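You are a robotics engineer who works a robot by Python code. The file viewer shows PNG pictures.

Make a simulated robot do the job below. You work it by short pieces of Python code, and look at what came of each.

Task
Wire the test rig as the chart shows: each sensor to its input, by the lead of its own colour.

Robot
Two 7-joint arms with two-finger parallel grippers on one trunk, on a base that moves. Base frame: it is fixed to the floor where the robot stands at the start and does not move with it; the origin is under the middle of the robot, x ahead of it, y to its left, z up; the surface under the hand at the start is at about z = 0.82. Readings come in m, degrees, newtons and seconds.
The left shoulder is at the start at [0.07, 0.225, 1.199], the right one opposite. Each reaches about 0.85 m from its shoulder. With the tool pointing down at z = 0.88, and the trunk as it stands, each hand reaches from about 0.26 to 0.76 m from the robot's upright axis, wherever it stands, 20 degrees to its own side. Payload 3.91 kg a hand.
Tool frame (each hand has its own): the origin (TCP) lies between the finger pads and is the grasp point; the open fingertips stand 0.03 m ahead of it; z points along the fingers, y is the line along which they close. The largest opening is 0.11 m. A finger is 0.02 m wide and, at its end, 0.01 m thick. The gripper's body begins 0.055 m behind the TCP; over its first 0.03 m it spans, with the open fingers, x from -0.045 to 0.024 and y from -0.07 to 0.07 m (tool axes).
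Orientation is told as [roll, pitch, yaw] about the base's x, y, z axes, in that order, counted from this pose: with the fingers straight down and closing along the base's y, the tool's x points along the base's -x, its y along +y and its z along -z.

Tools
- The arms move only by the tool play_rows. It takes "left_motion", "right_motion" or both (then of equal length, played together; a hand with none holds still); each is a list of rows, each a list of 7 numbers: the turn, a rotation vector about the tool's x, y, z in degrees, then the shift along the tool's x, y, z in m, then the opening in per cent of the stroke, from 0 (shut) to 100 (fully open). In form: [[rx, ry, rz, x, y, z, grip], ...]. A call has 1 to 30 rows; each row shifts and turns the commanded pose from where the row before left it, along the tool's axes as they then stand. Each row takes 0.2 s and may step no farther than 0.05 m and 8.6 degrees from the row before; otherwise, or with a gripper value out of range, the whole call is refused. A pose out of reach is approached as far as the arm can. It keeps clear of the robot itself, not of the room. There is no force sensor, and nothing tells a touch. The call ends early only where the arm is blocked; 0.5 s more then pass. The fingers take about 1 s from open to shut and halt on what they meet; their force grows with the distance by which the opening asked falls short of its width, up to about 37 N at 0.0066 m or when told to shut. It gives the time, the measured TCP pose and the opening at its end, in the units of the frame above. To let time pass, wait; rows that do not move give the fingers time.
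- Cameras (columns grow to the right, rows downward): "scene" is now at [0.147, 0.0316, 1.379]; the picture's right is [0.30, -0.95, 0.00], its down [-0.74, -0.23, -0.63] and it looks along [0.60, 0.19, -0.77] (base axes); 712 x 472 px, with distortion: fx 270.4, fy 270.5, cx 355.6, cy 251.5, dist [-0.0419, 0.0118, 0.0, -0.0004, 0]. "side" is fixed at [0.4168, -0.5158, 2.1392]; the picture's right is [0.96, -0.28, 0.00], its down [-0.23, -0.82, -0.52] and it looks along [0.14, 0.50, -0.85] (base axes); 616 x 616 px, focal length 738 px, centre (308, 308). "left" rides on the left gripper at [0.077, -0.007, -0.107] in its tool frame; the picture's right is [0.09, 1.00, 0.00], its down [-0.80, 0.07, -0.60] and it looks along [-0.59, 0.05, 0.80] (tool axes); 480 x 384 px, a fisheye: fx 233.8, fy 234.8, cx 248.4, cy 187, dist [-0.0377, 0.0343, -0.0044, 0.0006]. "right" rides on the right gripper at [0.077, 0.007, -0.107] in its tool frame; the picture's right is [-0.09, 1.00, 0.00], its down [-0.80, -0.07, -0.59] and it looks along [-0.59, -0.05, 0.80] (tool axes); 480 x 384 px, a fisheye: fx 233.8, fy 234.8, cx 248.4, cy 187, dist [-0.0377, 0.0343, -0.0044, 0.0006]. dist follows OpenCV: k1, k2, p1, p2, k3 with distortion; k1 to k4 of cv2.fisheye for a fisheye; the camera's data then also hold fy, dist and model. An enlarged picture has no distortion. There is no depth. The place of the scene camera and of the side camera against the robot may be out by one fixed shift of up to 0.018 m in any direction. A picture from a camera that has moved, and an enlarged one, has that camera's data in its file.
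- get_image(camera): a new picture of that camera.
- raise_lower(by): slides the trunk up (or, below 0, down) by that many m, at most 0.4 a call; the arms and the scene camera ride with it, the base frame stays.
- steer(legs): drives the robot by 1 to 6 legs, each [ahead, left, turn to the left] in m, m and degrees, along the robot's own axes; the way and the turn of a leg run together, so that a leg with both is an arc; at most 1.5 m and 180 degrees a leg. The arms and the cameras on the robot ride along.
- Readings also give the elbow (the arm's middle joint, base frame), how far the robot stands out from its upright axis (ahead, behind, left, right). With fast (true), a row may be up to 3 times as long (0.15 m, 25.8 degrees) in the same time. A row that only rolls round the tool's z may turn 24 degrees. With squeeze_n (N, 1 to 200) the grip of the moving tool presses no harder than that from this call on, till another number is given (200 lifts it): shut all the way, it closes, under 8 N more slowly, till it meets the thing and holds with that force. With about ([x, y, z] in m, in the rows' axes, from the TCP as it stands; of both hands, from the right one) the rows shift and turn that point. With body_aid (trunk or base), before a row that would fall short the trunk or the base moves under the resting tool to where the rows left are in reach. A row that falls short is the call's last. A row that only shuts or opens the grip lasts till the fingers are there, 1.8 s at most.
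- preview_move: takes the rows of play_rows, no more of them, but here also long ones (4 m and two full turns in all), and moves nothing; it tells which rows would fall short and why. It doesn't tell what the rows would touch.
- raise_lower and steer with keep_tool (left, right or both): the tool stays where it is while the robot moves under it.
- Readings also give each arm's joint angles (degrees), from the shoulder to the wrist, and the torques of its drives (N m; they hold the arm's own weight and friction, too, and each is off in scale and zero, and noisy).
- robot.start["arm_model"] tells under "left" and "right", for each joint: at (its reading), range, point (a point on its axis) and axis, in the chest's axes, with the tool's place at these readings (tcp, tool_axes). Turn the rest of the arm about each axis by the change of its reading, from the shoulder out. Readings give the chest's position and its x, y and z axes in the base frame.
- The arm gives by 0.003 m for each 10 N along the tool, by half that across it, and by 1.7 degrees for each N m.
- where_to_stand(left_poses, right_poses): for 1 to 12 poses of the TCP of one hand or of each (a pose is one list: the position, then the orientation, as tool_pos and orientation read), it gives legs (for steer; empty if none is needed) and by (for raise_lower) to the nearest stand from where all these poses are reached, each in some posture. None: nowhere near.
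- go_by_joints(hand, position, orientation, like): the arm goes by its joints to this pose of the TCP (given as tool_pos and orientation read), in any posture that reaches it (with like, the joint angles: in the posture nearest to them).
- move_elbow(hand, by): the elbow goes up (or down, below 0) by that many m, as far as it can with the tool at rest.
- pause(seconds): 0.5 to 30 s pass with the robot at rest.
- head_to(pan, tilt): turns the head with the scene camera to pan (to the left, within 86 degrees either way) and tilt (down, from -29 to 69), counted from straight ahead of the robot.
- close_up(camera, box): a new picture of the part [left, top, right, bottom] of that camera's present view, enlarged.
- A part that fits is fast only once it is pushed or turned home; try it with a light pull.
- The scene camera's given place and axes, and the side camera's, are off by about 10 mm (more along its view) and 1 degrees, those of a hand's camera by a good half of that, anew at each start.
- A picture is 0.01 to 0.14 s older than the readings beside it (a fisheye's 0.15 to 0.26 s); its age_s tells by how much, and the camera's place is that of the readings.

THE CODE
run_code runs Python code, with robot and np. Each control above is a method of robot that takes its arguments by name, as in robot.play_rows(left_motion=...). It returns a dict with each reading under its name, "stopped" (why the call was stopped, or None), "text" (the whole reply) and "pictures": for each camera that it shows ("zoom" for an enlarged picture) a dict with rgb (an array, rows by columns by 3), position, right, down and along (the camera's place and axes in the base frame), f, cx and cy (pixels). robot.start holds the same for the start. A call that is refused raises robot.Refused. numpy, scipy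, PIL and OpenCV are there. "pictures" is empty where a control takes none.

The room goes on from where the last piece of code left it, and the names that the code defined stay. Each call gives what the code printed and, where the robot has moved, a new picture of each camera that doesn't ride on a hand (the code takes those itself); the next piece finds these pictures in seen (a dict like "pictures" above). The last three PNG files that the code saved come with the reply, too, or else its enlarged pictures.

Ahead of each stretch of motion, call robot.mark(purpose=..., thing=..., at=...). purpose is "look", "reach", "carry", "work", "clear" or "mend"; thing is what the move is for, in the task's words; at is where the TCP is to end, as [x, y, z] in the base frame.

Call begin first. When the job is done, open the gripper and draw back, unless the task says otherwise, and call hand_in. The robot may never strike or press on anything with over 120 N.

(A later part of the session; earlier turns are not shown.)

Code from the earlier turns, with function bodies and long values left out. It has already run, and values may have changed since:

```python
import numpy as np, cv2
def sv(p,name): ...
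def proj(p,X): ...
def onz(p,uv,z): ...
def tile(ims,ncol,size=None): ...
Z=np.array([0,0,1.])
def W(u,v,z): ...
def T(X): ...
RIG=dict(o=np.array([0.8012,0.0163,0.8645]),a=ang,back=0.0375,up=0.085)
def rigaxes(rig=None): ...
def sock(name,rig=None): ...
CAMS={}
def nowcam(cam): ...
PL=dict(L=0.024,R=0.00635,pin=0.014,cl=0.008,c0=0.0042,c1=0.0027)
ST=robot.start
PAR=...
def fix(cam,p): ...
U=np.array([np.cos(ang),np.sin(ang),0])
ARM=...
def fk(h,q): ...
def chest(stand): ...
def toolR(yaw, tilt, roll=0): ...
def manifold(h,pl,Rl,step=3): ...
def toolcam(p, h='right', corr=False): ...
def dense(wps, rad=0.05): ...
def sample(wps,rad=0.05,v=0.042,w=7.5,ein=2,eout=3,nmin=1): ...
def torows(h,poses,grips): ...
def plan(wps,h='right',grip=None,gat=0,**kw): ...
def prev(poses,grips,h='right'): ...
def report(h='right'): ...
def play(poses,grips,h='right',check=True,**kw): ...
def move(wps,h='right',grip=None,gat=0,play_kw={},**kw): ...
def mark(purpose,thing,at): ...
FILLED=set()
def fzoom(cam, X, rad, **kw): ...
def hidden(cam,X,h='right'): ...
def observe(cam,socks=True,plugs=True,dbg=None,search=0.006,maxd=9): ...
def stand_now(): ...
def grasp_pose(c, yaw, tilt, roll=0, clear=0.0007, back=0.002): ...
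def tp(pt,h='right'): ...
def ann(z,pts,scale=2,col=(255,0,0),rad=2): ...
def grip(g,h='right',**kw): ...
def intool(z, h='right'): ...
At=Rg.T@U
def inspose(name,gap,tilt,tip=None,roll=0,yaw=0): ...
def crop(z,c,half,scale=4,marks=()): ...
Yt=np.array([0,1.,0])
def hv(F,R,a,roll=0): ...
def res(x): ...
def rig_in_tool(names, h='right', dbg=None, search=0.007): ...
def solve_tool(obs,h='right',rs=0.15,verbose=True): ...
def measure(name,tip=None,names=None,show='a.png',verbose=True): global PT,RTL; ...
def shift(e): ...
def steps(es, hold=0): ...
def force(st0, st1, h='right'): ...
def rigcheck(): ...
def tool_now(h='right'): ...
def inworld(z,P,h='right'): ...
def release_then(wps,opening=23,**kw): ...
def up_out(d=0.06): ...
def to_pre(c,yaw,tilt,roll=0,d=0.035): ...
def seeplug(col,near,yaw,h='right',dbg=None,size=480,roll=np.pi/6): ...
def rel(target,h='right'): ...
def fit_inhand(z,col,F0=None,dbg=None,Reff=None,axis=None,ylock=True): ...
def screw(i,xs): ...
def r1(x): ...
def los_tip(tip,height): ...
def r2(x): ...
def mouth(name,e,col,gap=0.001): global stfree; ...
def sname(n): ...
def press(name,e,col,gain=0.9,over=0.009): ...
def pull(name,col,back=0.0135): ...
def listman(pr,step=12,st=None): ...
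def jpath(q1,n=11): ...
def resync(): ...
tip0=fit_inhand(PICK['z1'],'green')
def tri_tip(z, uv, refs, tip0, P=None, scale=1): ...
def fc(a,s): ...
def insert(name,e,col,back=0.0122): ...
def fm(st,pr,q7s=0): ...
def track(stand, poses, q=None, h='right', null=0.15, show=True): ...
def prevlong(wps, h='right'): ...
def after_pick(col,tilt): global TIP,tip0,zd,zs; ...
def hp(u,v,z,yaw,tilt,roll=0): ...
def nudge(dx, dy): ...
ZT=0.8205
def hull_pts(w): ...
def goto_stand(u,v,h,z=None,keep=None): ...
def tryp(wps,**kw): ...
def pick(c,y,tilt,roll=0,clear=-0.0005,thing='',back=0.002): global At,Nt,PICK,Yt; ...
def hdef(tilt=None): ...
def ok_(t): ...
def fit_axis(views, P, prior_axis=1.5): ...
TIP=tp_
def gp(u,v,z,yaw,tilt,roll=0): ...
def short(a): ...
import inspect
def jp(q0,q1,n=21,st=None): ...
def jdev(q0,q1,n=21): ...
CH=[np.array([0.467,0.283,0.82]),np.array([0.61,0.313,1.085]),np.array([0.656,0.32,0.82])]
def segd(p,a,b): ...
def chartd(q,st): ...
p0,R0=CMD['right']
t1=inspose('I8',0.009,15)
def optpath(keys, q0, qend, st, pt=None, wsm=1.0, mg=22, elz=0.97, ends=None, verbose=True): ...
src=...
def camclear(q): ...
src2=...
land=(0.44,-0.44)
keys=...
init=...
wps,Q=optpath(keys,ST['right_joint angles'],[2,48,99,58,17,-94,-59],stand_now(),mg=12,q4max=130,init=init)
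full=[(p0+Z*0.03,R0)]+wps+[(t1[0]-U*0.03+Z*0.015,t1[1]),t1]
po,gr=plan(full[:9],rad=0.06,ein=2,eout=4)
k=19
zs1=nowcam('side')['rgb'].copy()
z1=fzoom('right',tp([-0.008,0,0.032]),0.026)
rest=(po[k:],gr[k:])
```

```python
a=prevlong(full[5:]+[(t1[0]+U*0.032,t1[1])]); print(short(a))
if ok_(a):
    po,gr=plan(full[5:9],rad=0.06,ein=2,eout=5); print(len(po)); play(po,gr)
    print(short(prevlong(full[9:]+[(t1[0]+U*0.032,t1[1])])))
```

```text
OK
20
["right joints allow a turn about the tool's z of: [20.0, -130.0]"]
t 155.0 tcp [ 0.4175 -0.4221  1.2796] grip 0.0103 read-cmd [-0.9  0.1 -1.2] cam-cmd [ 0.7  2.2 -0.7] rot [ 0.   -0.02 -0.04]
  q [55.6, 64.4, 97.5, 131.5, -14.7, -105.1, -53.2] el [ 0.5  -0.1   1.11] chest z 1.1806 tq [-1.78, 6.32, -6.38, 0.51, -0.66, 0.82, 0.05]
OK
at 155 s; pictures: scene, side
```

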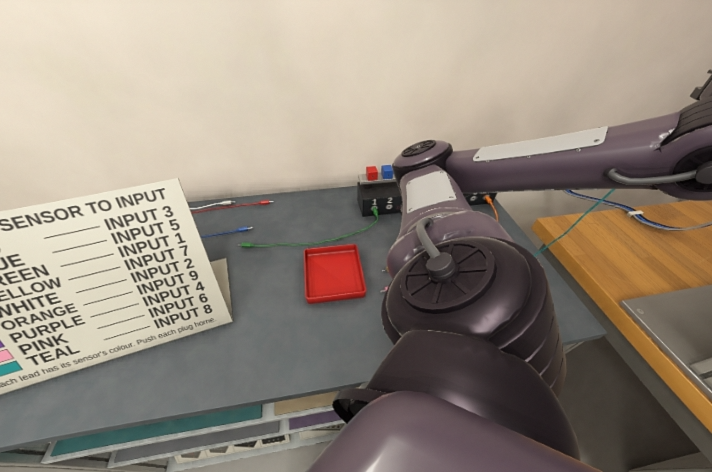

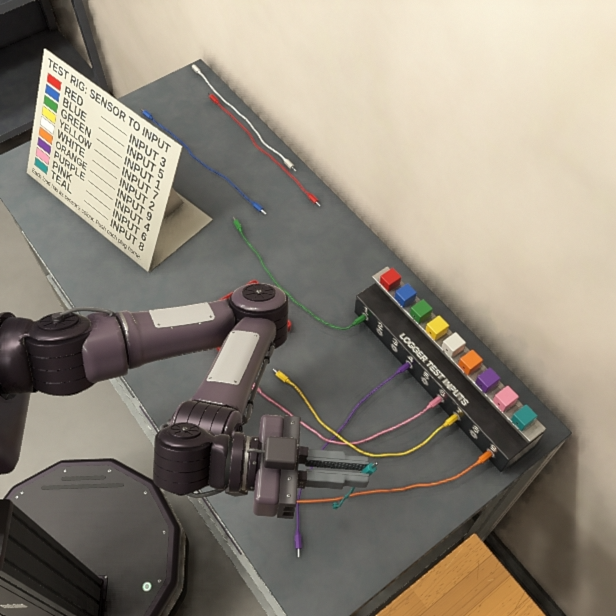

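```python
for i in range(2):
    ps=fix('side',nowcam('side')); pc=fix('scene',nowcam('scene'))
    X=W(0.44,-0.44,0.87); za=fzoom('side',X,0.12); zb=fzoom('scene',X,0.12)
    sv(tile([ann(za,[X,W(0.44,-0.44,ZT)],1.2),ann(zb,[X,W(0.44,-0.44,ZT)],1.2)],2),'ab'[i]+'.png')
```

```text
at 159 s; pictures: a.png, b.png
```

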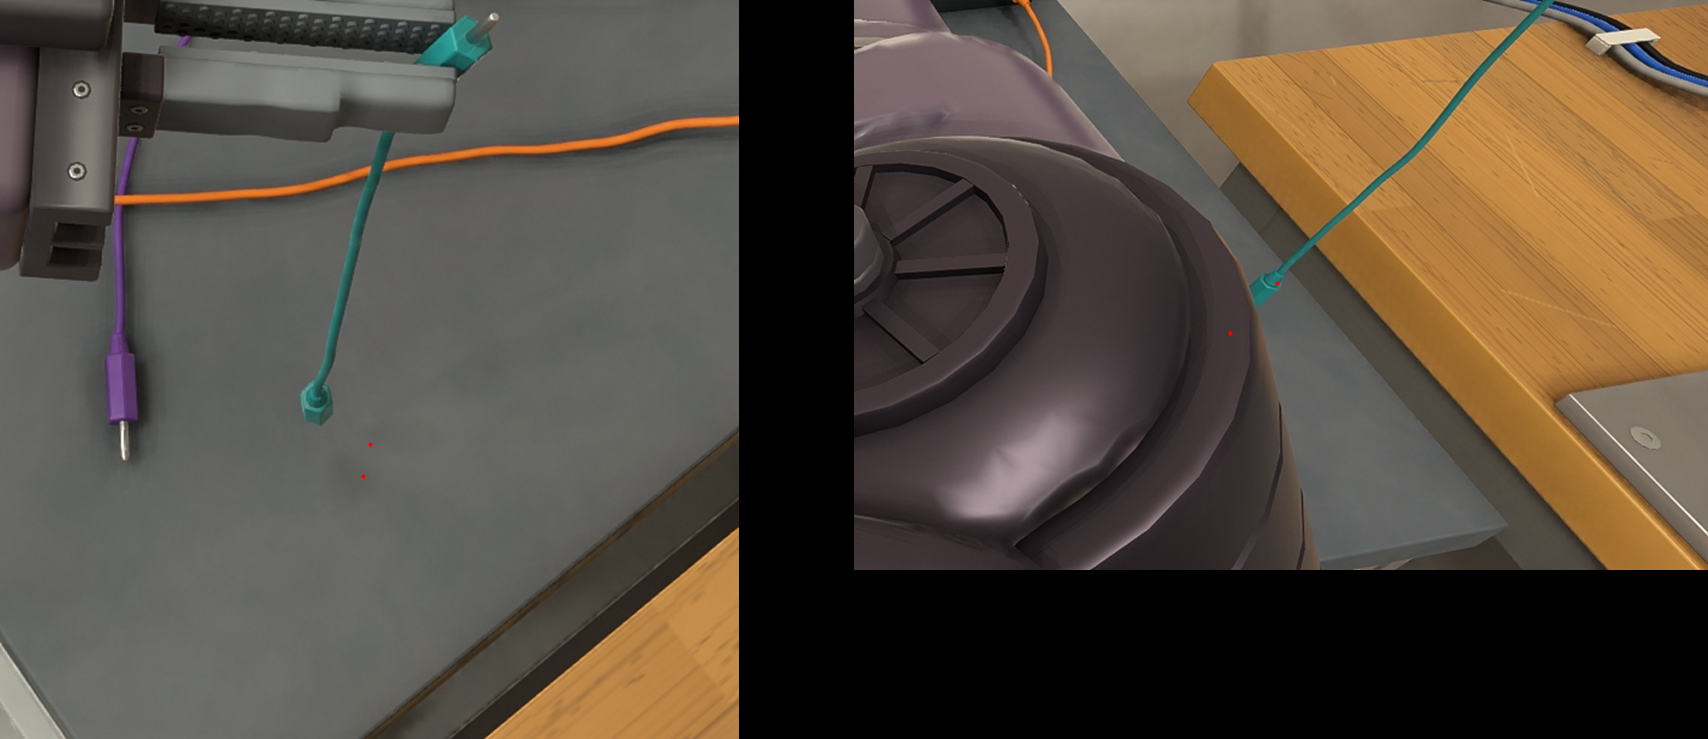

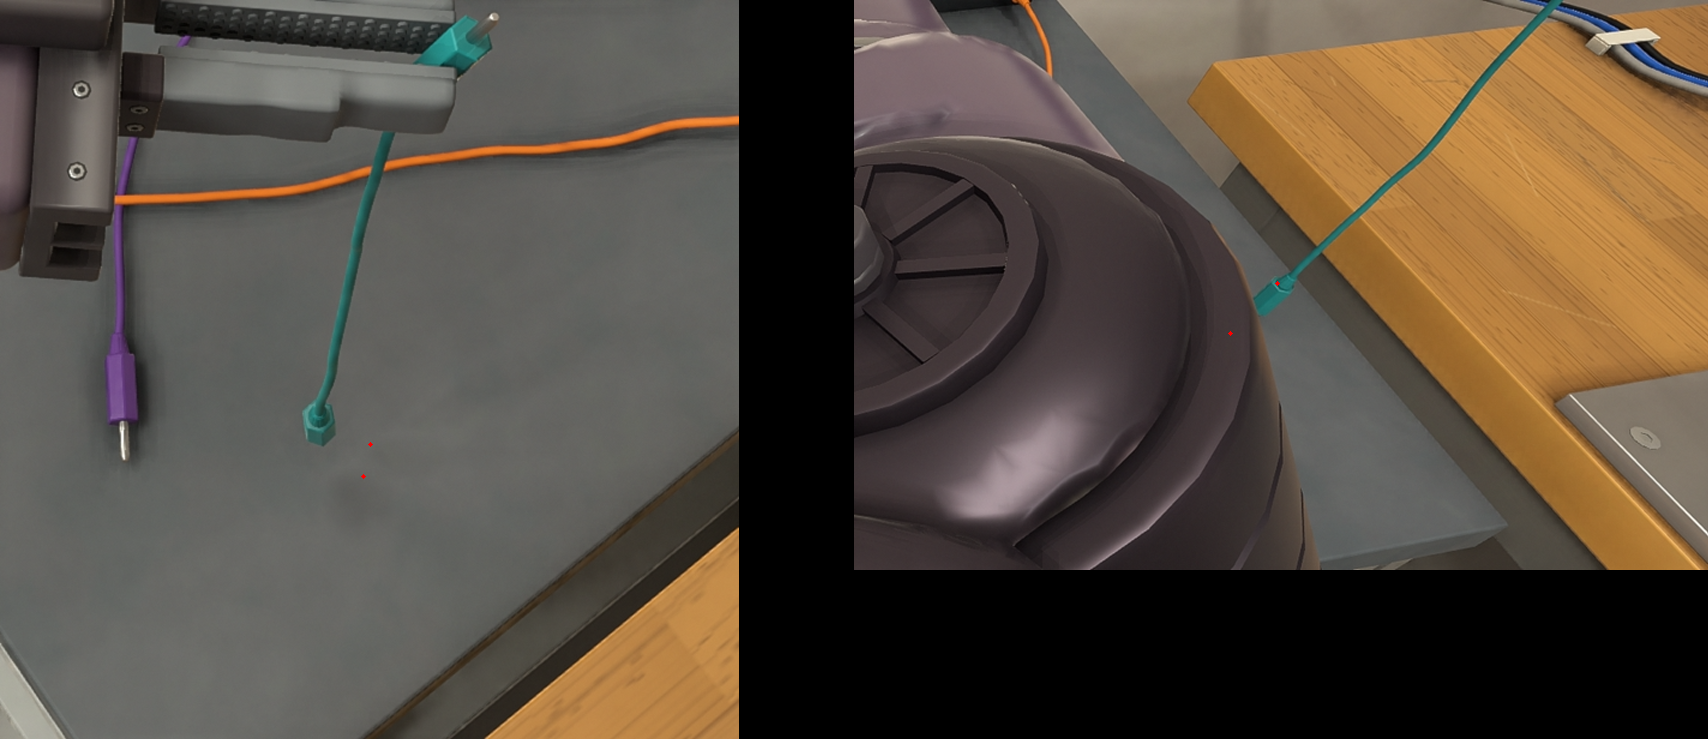

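```python
po,gr=plan(full[9:],rad=0.05,v=0.038,ein=2,eout=4); po+=[po[-1]]*2; gr+=[gr[-1]]*2; print(len(po)); play(po,gr)
stfree=ST; nowcam('right'); z1=fzoom('right',tp([-0.008,0,0.032]),0.026)
tipn=fit_inhand(z1,'teal'); print('tip shift px',proj(intool(z1),tipn)-proj(intool(z1),tip0))
e=measure('I8')
```

```text
20
["right joints allow a turn about the tool's z of: [300.0, -210.0]"]
t 163.7 tcp [ 0.7118 -0.4049  0.8797] grip 0.0103 read-cmd [-0.   0.3  1.6] cam-cmd [-0.2  1.9  0.4] rot [ 0.07  0.36 -0.11]
  q [-0.7, 47.9, 107.9, 57.0, -21.9, -93.9, -26.6] el [ 0.41 -0.16  1.  ] chest z 1.1803 tq [-1.82, 18.76, -0.91, 8.41, -0.09, 0.33, -0.05]
in hand: ahead 49.87 side -0.74 height -17.28 roll -13 rms 0.020
tip shift px [ 3.7803 -1.6511]
seen ['I3', 'I5'] res mrad [0.05 0.02] dp [-0.9  0.4 -0.1] dr [-0.01  0.    0.04]
I8 tip-socket (in,left,up) mm [-10.17   1.47   0.68] axis yaw -0.01 pitch -0.28 seen-cmd [-1.03  1.49  0.86]
at 164 s; pictures: scene, side, a.png
```

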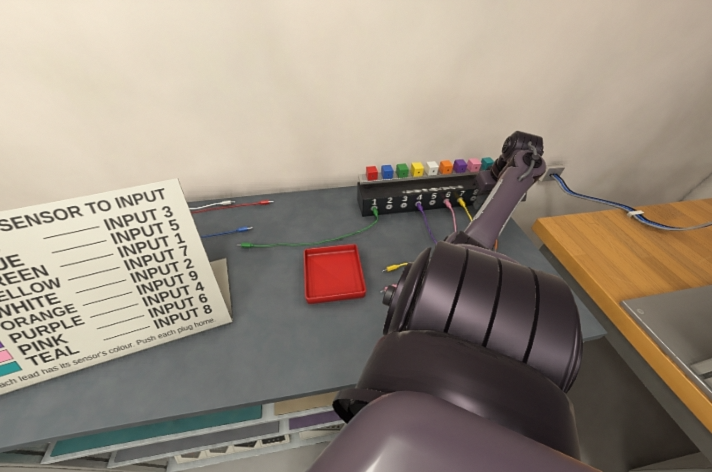

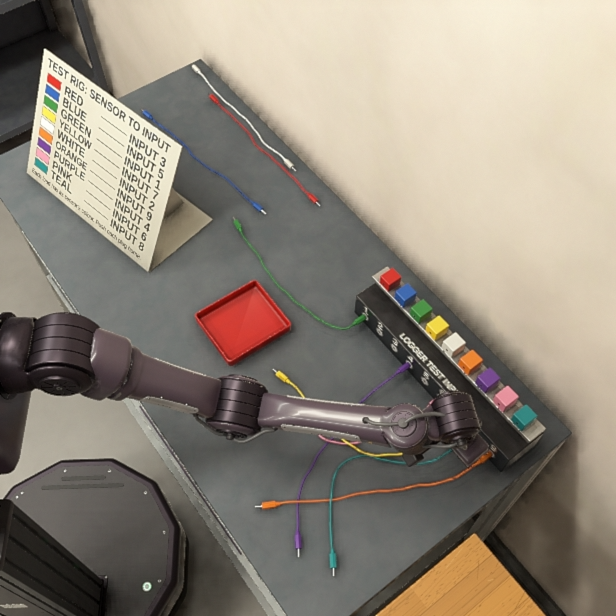

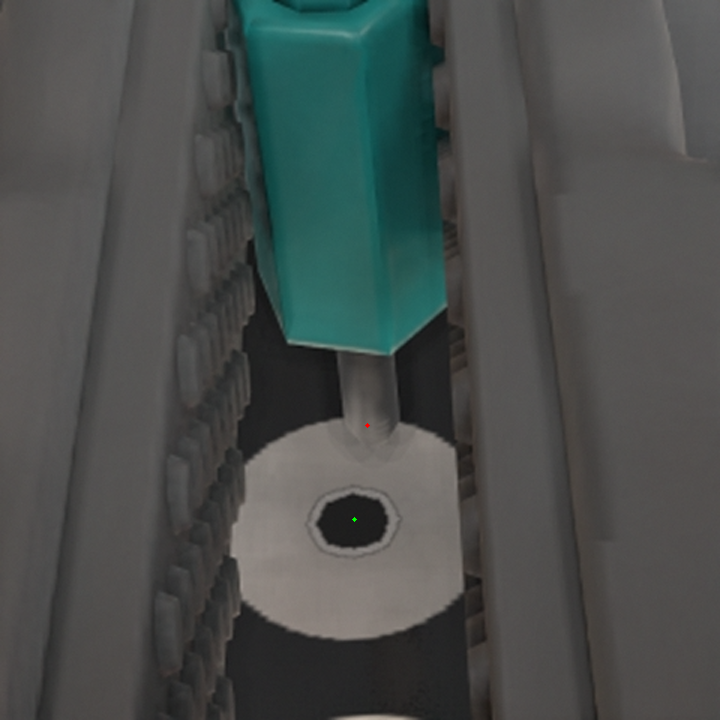

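```python
TIP=nudge(4,6); e=measure('I8')
z=intool(fzoom('right',tp(TIP-At*0.002),0.007)); z['rgb']=np.clip(z['rgb'].astype(float)*1.6,0,255).astype(np.uint8)
ring=[TIP-At*0.00175+0.00175*(np.cos(a)*intool(CAMS['right'])['right']+np.sin(a)*np.cross(z['along'],intool(CAMS['right'])['right'])) for a in np.linspace(0,2*np.pi,16)]
sv(ann(z,[TIP]+ring,1.5),'b.png')
print(T(onz(fix('side',nowcam('side')),(333,561),PAR['zp'])))
```

```text
seen ['I3', 'I5'] res mrad [0.05 0.02] dp [-0.9  0.4 -0.1] dr [-0.01  0.    0.04]
I8 tip-socket (in,left,up) mm [-9.91  1.69  0.98] axis yaw -0.01 pitch -0.28 seen-cmd [-1.03  1.49  0.86]
[ 0.4155 -0.4251  0.8263]
at 164 s; pictures: a.png, b.png
```

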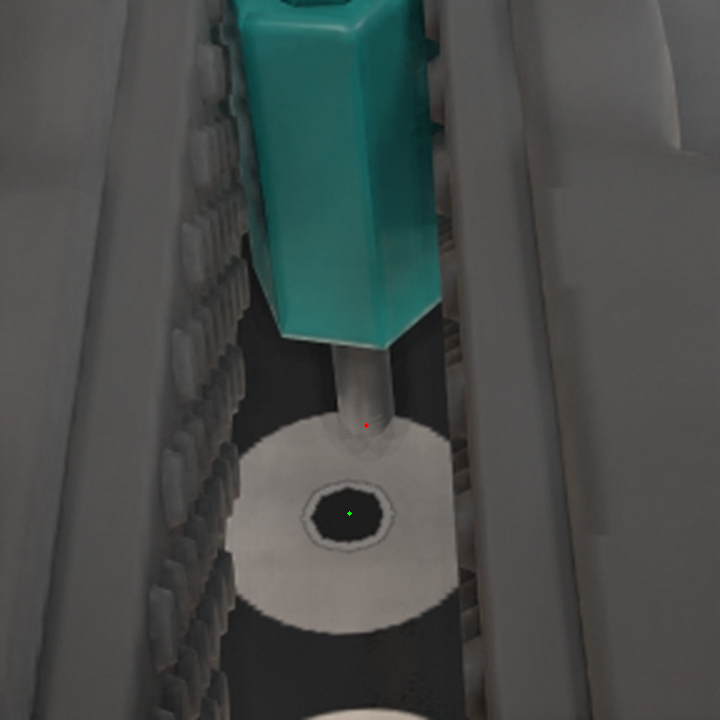

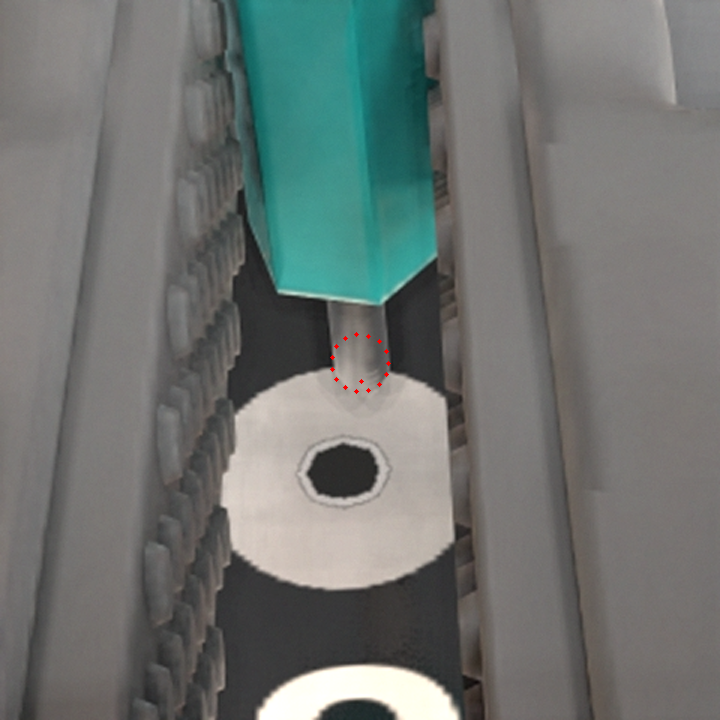

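```python
e,ok=insert('I8',e,'teal')
if ok: FILLED.add('I8')
```

```text
["right joints allow a turn about the tool's z of: [300.0, -210.0]"]
t 164.6 tcp [ 0.7205 -0.4058  0.8762] grip 0.0103 read-cmd [-0.2  1.  -0.9] cam-cmd [-0.1  1.5 -0.2] rot [ 0.05  0.24 -0.09]
  q [-1.4, 49.7, 107.3, 53.8, -21.0, -92.4, -26.4] el [ 0.42 -0.16  1.  ] chest z 1.1803 tq [-1.26, 18.69, -0.52, 8.71, -0.12, 0.3, 0.01]
seen ['I3', 'I5'] res mrad [0.13 0.08] dp [-0.9  0.1  1.1] dr [ 0.09 -0.01  0.02]
I8 tip-socket (in,left,up) mm [-0.96 -0.07 -0.22] axis yaw -0.02 pitch -0.21 seen-cmd [-1.02  1.38  0.6 ]
["right joints allow a turn about the tool's z of: [310.0, -210.0]"]
t 165.9 tcp [ 0.7265 -0.4067  0.8769] grip 0.0103 read-cmd [-1.2  0.  -0.4] cam-cmd [-1.1  0.7  0.3] rot [-0.    0.24 -0.1 ]
  q [-1.8, 50.9, 106.8, 51.5, -20.4, -91.3, -26.4] el [ 0.42 -0.17  1.  ] chest z 1.1804 tq [-0.49, 18.42, -0.92, 8.54, -0.24, 0.75, -0.07]
I8 tip-socket (in,left,up) mm [ 5.07  0.22 -0.06] axis yaw -0.03 pitch -0.22 seen-cmd [-1.95  1.65  0.56]
force [ 2.8  0.5 -1. ]
["right joints allow a turn about the tool's z of: [280.0, -200.0]"]
t 167.1 tcp [ 0.7355 -0.4063  0.8784] grip 0.0103 read-cmd [-9.1  0.4  1.1] cam-cmd [-10.8   0.3  -0.1] rot [ 0.25  1.46 -0.11]
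  q [-2.9, 54.0, 105.3, 45.7, -18.7, -89.7, -26.1] el [ 0.42 -0.17  1.02] chest z 1.1804 tq [2.4, 24.73, -2.28, 10.15, -0.82, 4.45, 0.0]
I8 tip-socket (in,left,up) mm [13.51 -0.33  0.06] axis yaw -0.13 pitch -1.43 seen-cmd [-9.92  1.04  1.43]
force [21.7 -0.3 -0.9]
["right joints allow a turn about the tool's z of: [290.0, -210.0]"]
t 168.2 tcp [ 0.7352 -0.4075  0.8785] grip 0.0103 read-cmd [ 2.7 -0.7  1.2] cam-cmd [ 1.1  0.2 -0.6] rot [-0.03 -0.06 -0.05]
  q [-1.9, 51.8, 106.4, 50.0, -19.9, -90.2, -26.3] el [ 0.42 -0.17  1.01] chest z 1.1803 tq [-1.26, 16.82, -0.13, 8.55, -0.12, -0.61, -0.06]
I8 tip-socket (in,left,up) mm [13.08 -0.77  0.19] axis yaw 0.00 pitch 0.13 seen-cmd [1.1  0.64 0.59]
force [-4.2  1.5  0.3]
HOLDS
at 168 s; pictures: scene, side, a.png
```

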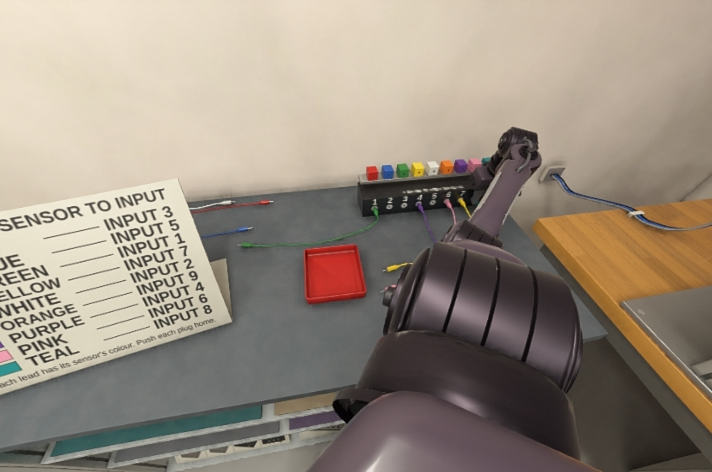

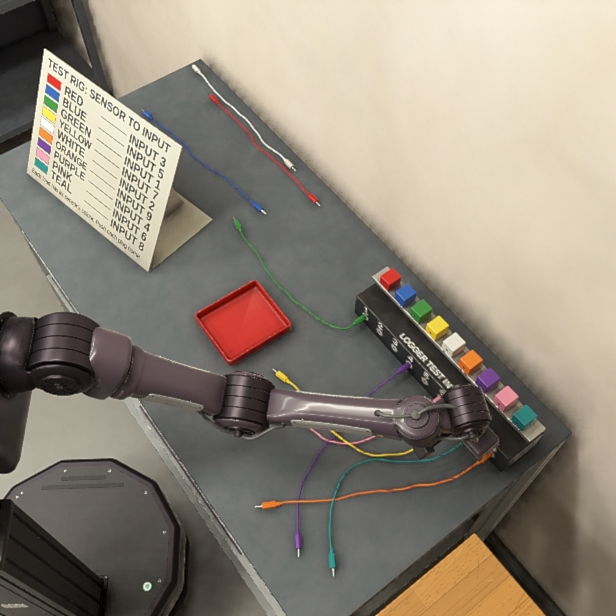

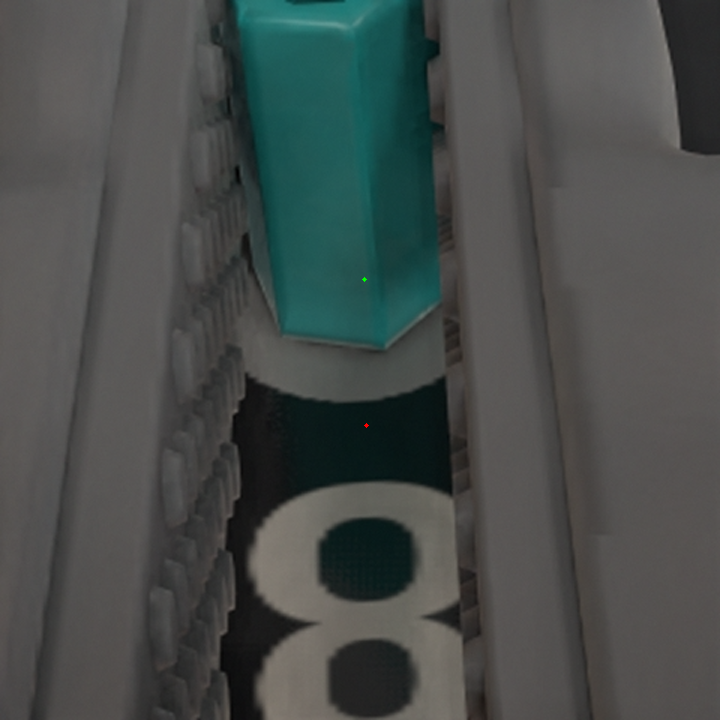

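```python
n,l=rigaxes()
z=intool(fzoom('right',tp(TIP-At*0.014),0.012)); z['rgb']=np.clip(z['rgb'].astype(float)*1.7,0,255).astype(np.uint8)
im=ann(z,[],2)
def dr(P,colr):
    q=(proj(z,np.array(P))+0.5)*2-0.5; cv2.polylines(im,[(q*16).astype(np.int32)],True,colr,1,cv2.LINE_AA,4)
S=RTL.T@(sock('I8')-PT); lt=RTL.T@l; zt=RTL.T@Z
dr([S+0.0075*(np.cos(a)*lt+np.sin(a)*zt) for a in np.linspace(0,2*np.pi,40)],(0,255,0))
F=TIP-At*0.014; N_=np.cross(At,Yt); Y_=np.cross(N_,At)
dr([F+0.006*(np.cos(a)*Y_+np.sin(a)*N_) for a in np.radians(-15)+np.pi/6+np.arange(6)*np.pi/3],(255,0,0))
sv(im,'a.png'); print(PL,RIG)
ims=[]
for nm in ['I4','I6','I7','I8','I9']:
    zz=fzoom('right',sock(nm)-n*0.008,0.025)
    if zz is not None: ims.append(np.clip(zz['rgb'].astype(float)*1.5,0,255).astype(np.uint8))
sv(tile(ims,3),'b.png')
```

```text
{'L': 0.0232, 'R': 0.006, 'pin': 0.014, 'cl': 0.008, 'c0': 0.0042, 'c1': 0.0027} {'o': array([0.8031, 0.0172, 0.8504]), 'a': np.float64(0.3661179078144348), 'back': np.float64(0.03999441469139304), 'up': np.float64(0.08193036421575581)}
at 168 s; pictures: a.png, b.png
```

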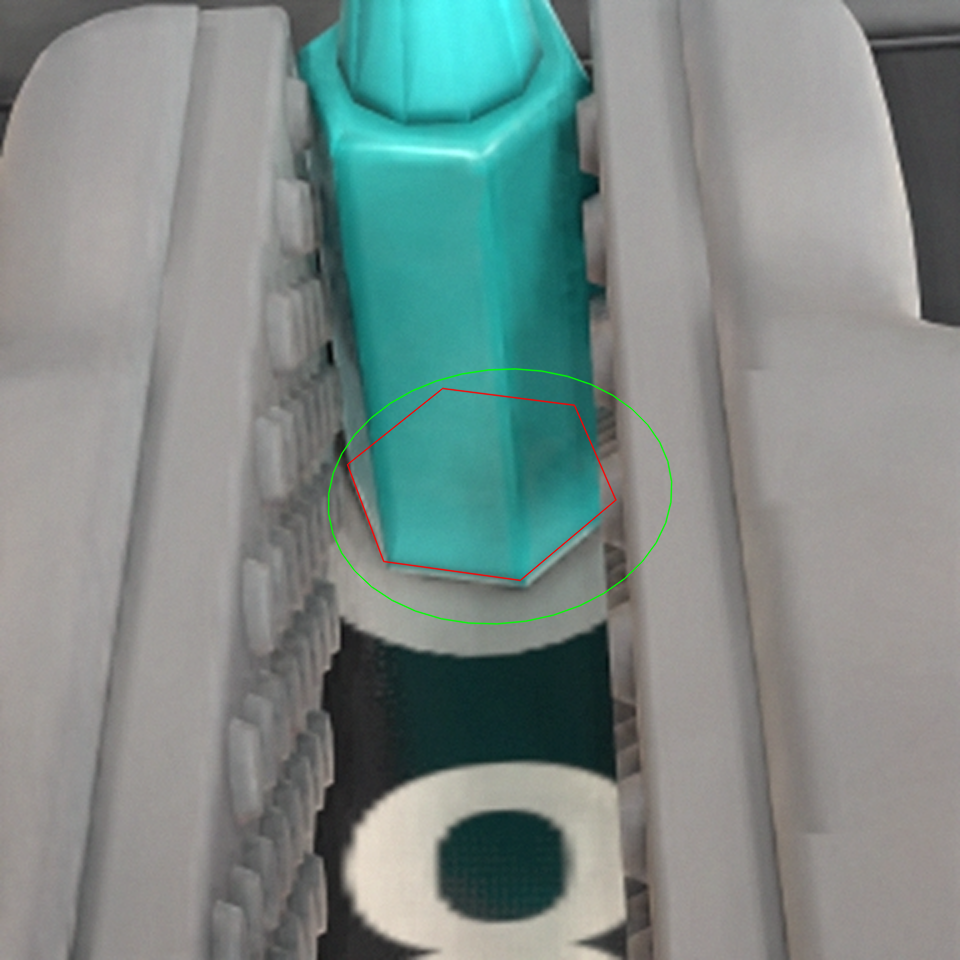

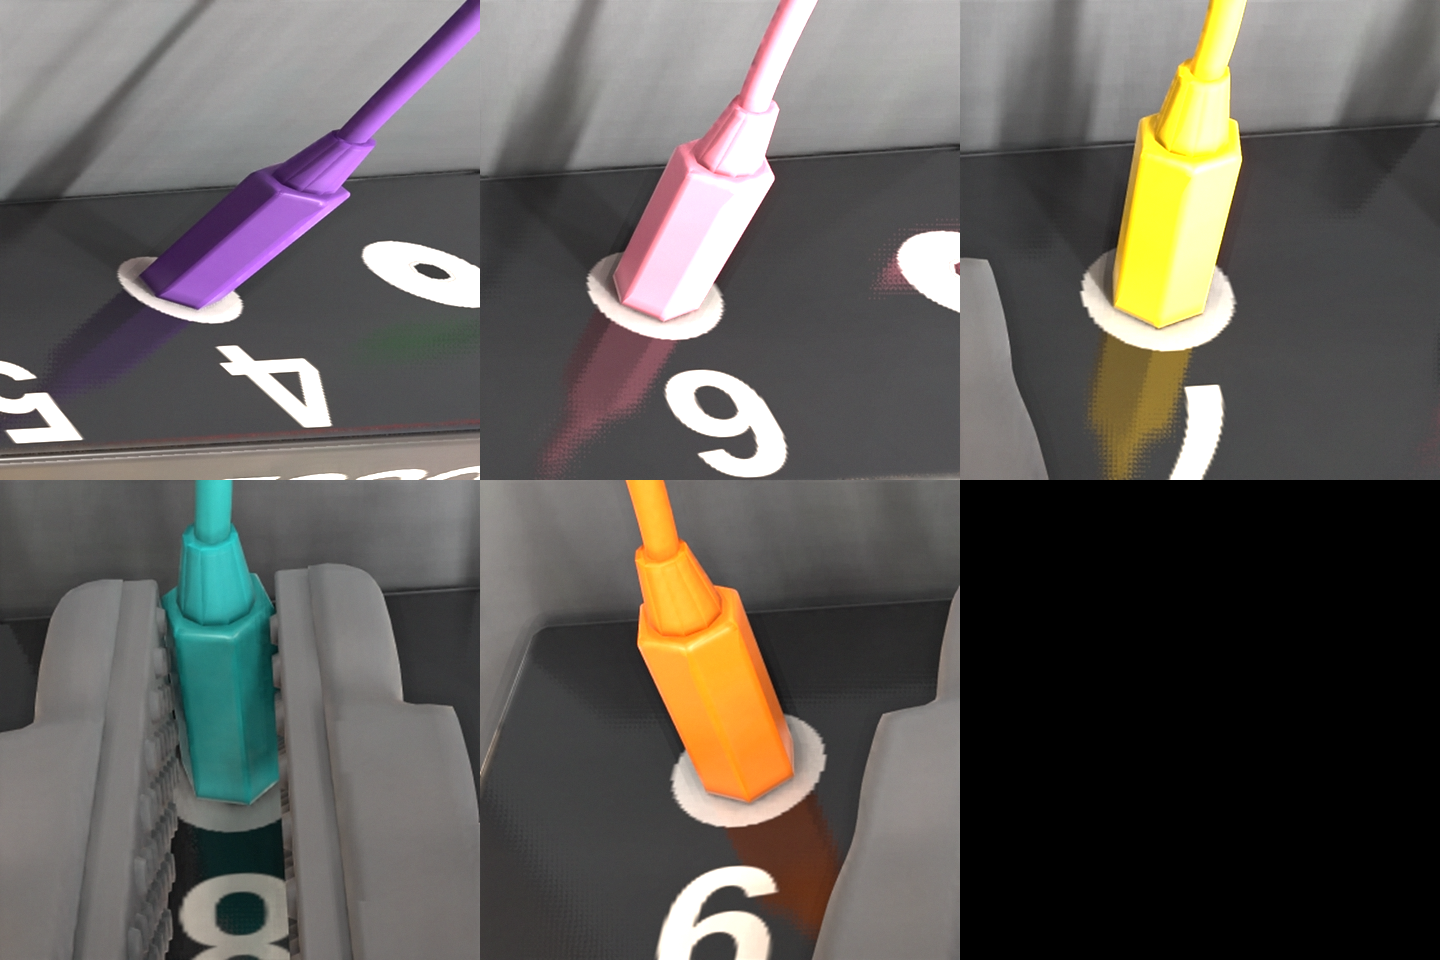

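```python
def seatpic(nm,rr=0.009,gain=1.5,S=None):
    S=RTL.T@(sock(nm)-PT) if S is None else S; lt=RTL.T@l; zt=RTL.T@Z; nt=RTL.T@n
    z=intool(fzoom('right',tp(S),0.012)); c0=proj(z,S).round().astype(int); z['rgb']=np.clip(z['rgb'].astype(float)*gain,0,255).astype(np.uint8)
    im=ann(z,[],4)
    for r_,g_,colr in [(rr,0,(0,255,0)),(0.006,0,(255,0,0)),(0.006,0.001,(0,0,255))]:
        P=[S-nt*g_+r_*(np.cos(a)*lt+np.sin(a)*zt) for a in np.linspace(0,2*np.pi,60)]
        q=(proj(z,np.array(P))+0.5)*4-0.5; cv2.polylines(im,[(q*16).astype(np.int32)],True,colr,1,cv2.LINE_AA,4)
    x,y=c0*4; return np.ascontiguousarray(im[y-200:y+400,x-450:x+450])
sv(tile([seatpic(nm,gain=1.1 if nm!='I8' else 1.7) for nm in ['I7','I8','I9','I6']],2),'a.png')
```

```text
at 168 s; pictures: a.png
```

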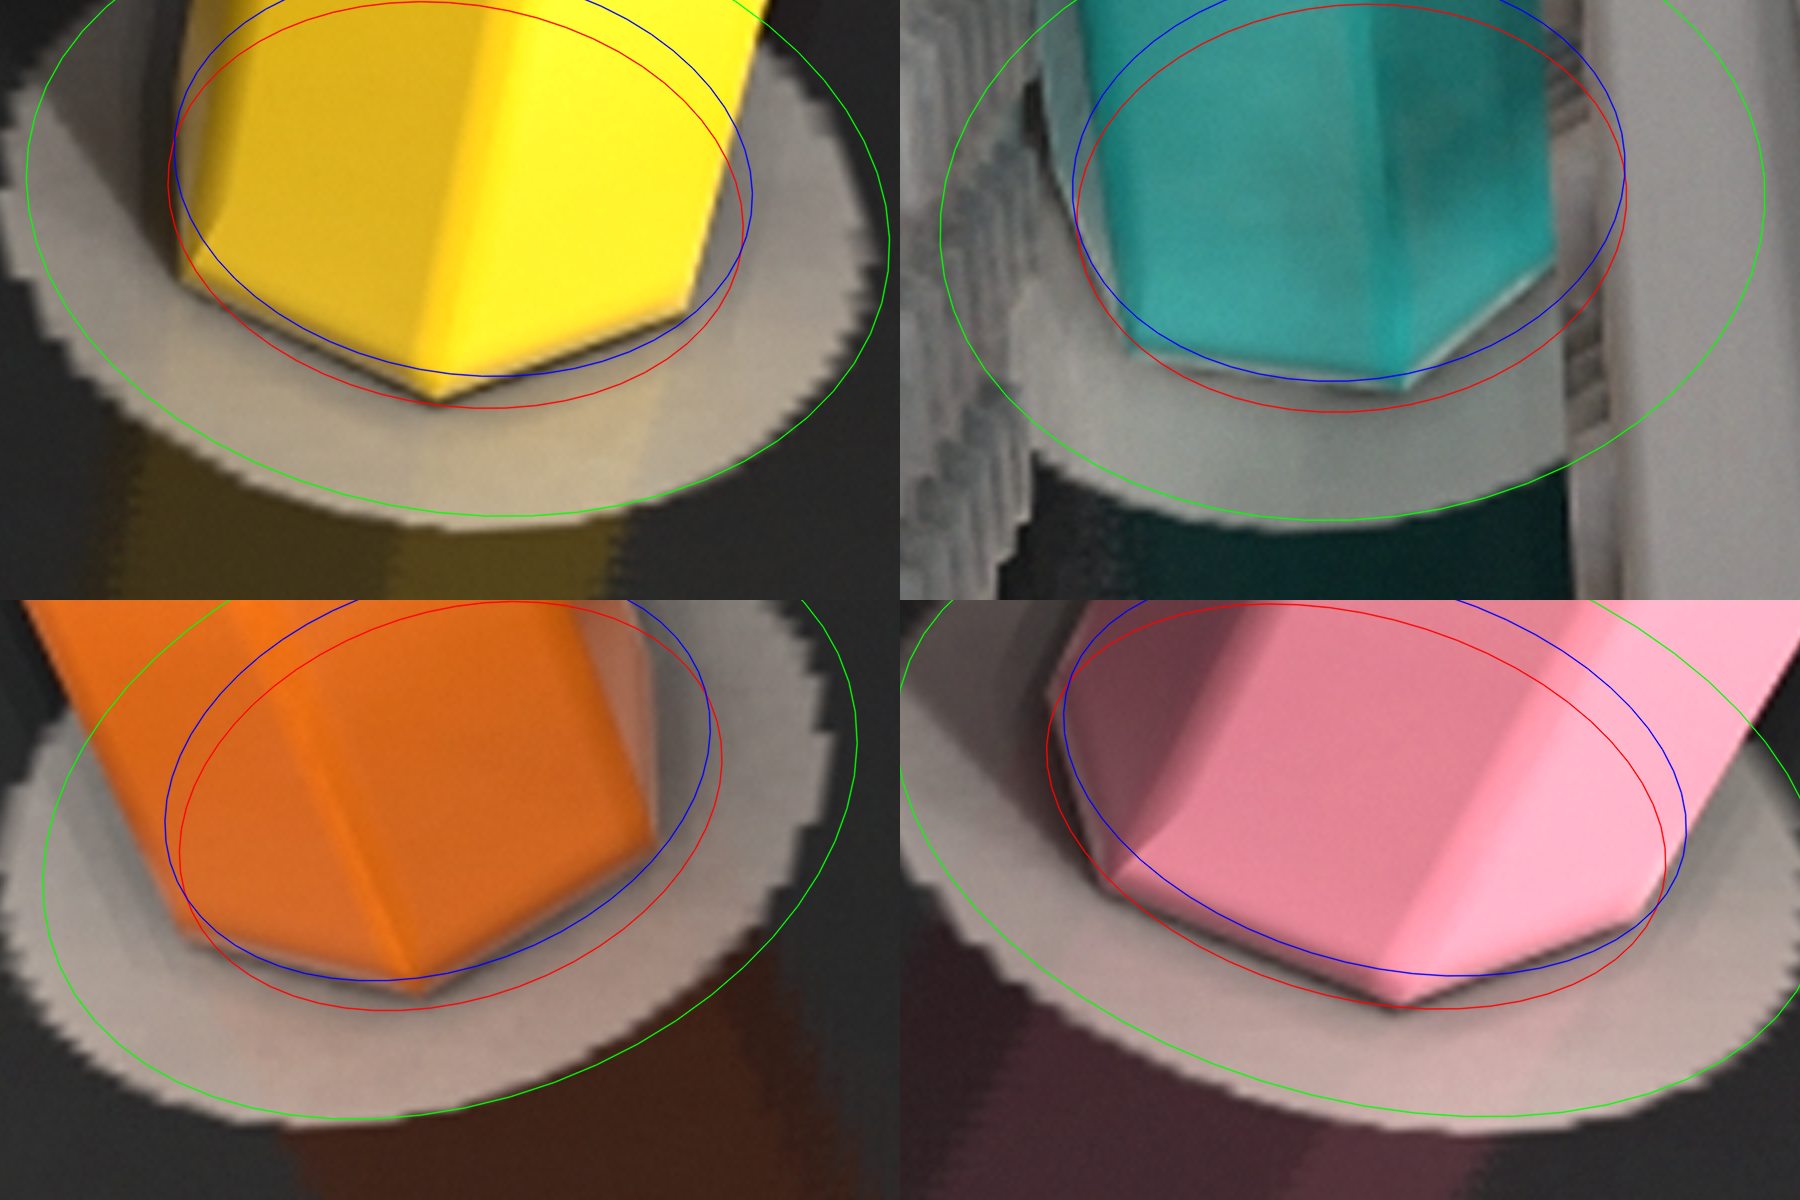

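```python
def feas2(stand,pr,fam='down'):
    c,Rc=chest(stand); Q,el=manifold('right',Rc.T@(pr[0]-c),Rc.T@pr[1],step=5); m=ARM['right']
    if len(Q)==0: return None
    el=T(el@Rc.T+c); mar=np.degrees(np.minimum(Q-m['lo'],m['hi']-Q)); mar[:,3]=np.minimum(mar[:,3],np.degrees(Q[:,3])-12); mar=mar.min(1)
    if fam=='down': mar[(Q[:,5]>-0.3)|(np.abs(Q[:,4])>0.9)]=-5
    if fam=='up': mar[Q[:,5]<-0.3]=-5
    k=mar.argmax(); q=np.degrees(Q[k]); return '%3.0f %s el %s chart %.3f cam %.3f'%(mar[k],q.round(0).astype(int),el[k].round(2),chartd(q,stand),camclear(Q[k]))
for k in ['blueR','redR','whiteR']: print(k,PAR['plugs'][k])
cB=W(0.753,0.285,PAR['zp']); cR=W(0.867,0.230,PAR['zp']); cW=W(0.886,0.348,PAR['zp'])
def insg(name,tilt,d=0.014):
    R=toolR(0,tilt); n,l=rigaxes(); return sock(name)+n*(d-0.028)-R[:,2]*0.03,R
PO={'blue':grasp_pose(cB,-82,12,0),'blue8':grasp_pose(cB,-82,12,8),'I5':insg('I5',12),'red':grasp_pose(cR,-90,4,12),'I3':insg('I3',4),'white':grasp_pose(cW,-90,4,18),'I2':insg('I2',4)}
for s in [stand_now(),(0.003,0.054,55,1.22),(0.003,0.14,55,1.21),(0.003,0.20,55,1.21),(0.003,0.24,58,1.21)]:
    print(np.round(s,3))
    for k,p in PO.items(): print('   ',k,feas2(s,p))
```

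```text
blueR [0.6019 0.5358 0.8268]
redR [0.728  0.5249 0.8268]
whiteR [0.703  0.6417 0.8268]
[ 0.003  0.053 55.2    1.18 ]
    blue  18 [ 58  23   3  31 -18 -97 134] el [0.46 0.11 1.05] chart 0.032 cam 0.113
    blue8  21 [ 55  18  -9  36  49 -94  79] el [0.44 0.13 1.03] chart -0.032 cam 0.113
    I5  13 [   9   35   83   77    2 -102  -31] el [ 0.4  -0.09  0.95] chart 0.330 cam 0.073
    red None
    I3   5 [  13   32   71   79   -3 -110  -16] el [ 0.41 -0.07  0.94] chart 0.308 cam 0.053
    white None
    I2   4 [  14   29   66   83   -3 -111  -11] el [ 0.4  -0.06  0.94] chart 0.292 cam 0.049
[ 0.003  0.054 55.     1.22 ]
    blue  12 [ 59  21   0  24   0 -90 119] el [0.46 0.12 1.09] chart 0.013 cam 0.113
    blue8  25 [ 51  17  -4  37  33 -89  94] el [0.43 0.12 1.05] chart -0.036 cam 0.113
    I5  19 [ 10  37  73  67  50 -96 -71] el [ 0.41 -0.1   1.  ] chart 0.343 cam 0.106
    red None
    I3  11 [  12   30   71   76   -3 -104  -16] el [ 0.4  -0.07  0.98] chart 0.316 cam 0.061
    white None
    I2  10 [  13   27   66   80   -3 -105  -11] el [ 0.39 -0.05  0.97] chart 0.301 cam 0.058
[ 0.003  0.14  55.     1.21 ]
    blue  15 [  47   24   -3   41   51 -100   69] el [0.45 0.17 1.04] chart -0.005 cam 0.107
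    blue8  17 [ 38  25  -3  55  51 -98  74] el [0.43 0.14 1.01] chart -0.028 cam 0.110
    I5  25 [ 10  50  85  50  49 -90 -81] el [ 0.44 -0.05  1.03] chart 0.295 cam 0.112
    red  21 [ 49  33  16  33   1 -79 109] el [0.48 0.13 1.06] chart 0.078 cam 0.113
    I3  13 [   8   38   79   67   -1 -102  -26] el [ 0.41 -0.02  0.99] chart 0.270 cam 0.069
    white None
    I2  11 [  10   34   75   73   -2 -104  -21] el [ 0.41 -0.    0.98] chart 0.250 cam 0.064
[ 0.003  0.2   55.     1.21 ]
    blue  11 [  31   26   19   63   -3 -104  109] el [0.43 0.17 0.99] chart 0.004 cam 0.113
    blue8  14 [  24   25   18   72    2 -101  109] el [0.41 0.15 0.97] chart -0.021 cam 0.113
    I5  29 [ -6  55 105  41 -18 -86 -26] el [ 0.42 -0.04  1.05] chart 0.299 cam 0.090
    red  30 [ 41  35  25  42   1 -83 104] el [0.47 0.16 1.04] chart 0.059 cam 0.113
    I3  18 [  3  51  96  47 -48 -97   9] el [ 0.43 -0.01  1.04] chart 0.268 cam 0.072
    white None
    I2  13 [   8   40   81   65   -3 -102  -26] el [0.42 0.03 1.  ] chart 0.222 cam 0.070
[ 0.003  0.24  58.     1.21 ]
    blue   9 [  22   28   29   70   -2 -106  104] el [0.42 0.2  0.98] chart -0.000 cam 0.113
    blue8  14 [  16   26   28   79    2 -101  104] el [0.4  0.18 0.96] chart -0.026 cam 0.113
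    I5  -3 [-32  70 133   9   0 -73 -46] el [ 0.44 -0.03  1.14] chart 0.307 cam 0.108
    red  32 [ 37  35  33  45  28 -83  74] el [0.47 0.21 1.03] chart 0.016 cam 0.113
    I3  24 [-10  56 105  38 -35 -91  -6] el [0.44 0.01 1.06] chart 0.251 cam 0.078
    white  23 [ 46  35  16  35  -1 -75 114] el [0.48 0.24 1.06] chart -0.029 cam 0.113
    I2  19 [  5  52  80  45  51 -96 -76] el [0.45 0.06 1.04] chart 0.199 cam 0.108
at 168 s; pictures: none, as the robot has not moved
```

```python
nowcam('side'); nowcam('scene'); X=W(0.61,0.313,1.085)
za=fzoom('side',X,0.06); zb=fzoom('scene',X,0.06)
sv(tile([ann(za,[X],1.2),ann(zb,[X],1.2)],2),'a.png')
X2=W(0.58,0.32,0.93); zc=fzoom('side',X2,0.22); zd_=fzoom('scene',X2,0.22)
pts=[W(*c_) for c_ in CH]
sv(tile([ann(zc,pts,1.2),ann(zd_,pts,1.2)],2),'b.png')
```

```text
at 168 s; pictures: a.png, b.png
```

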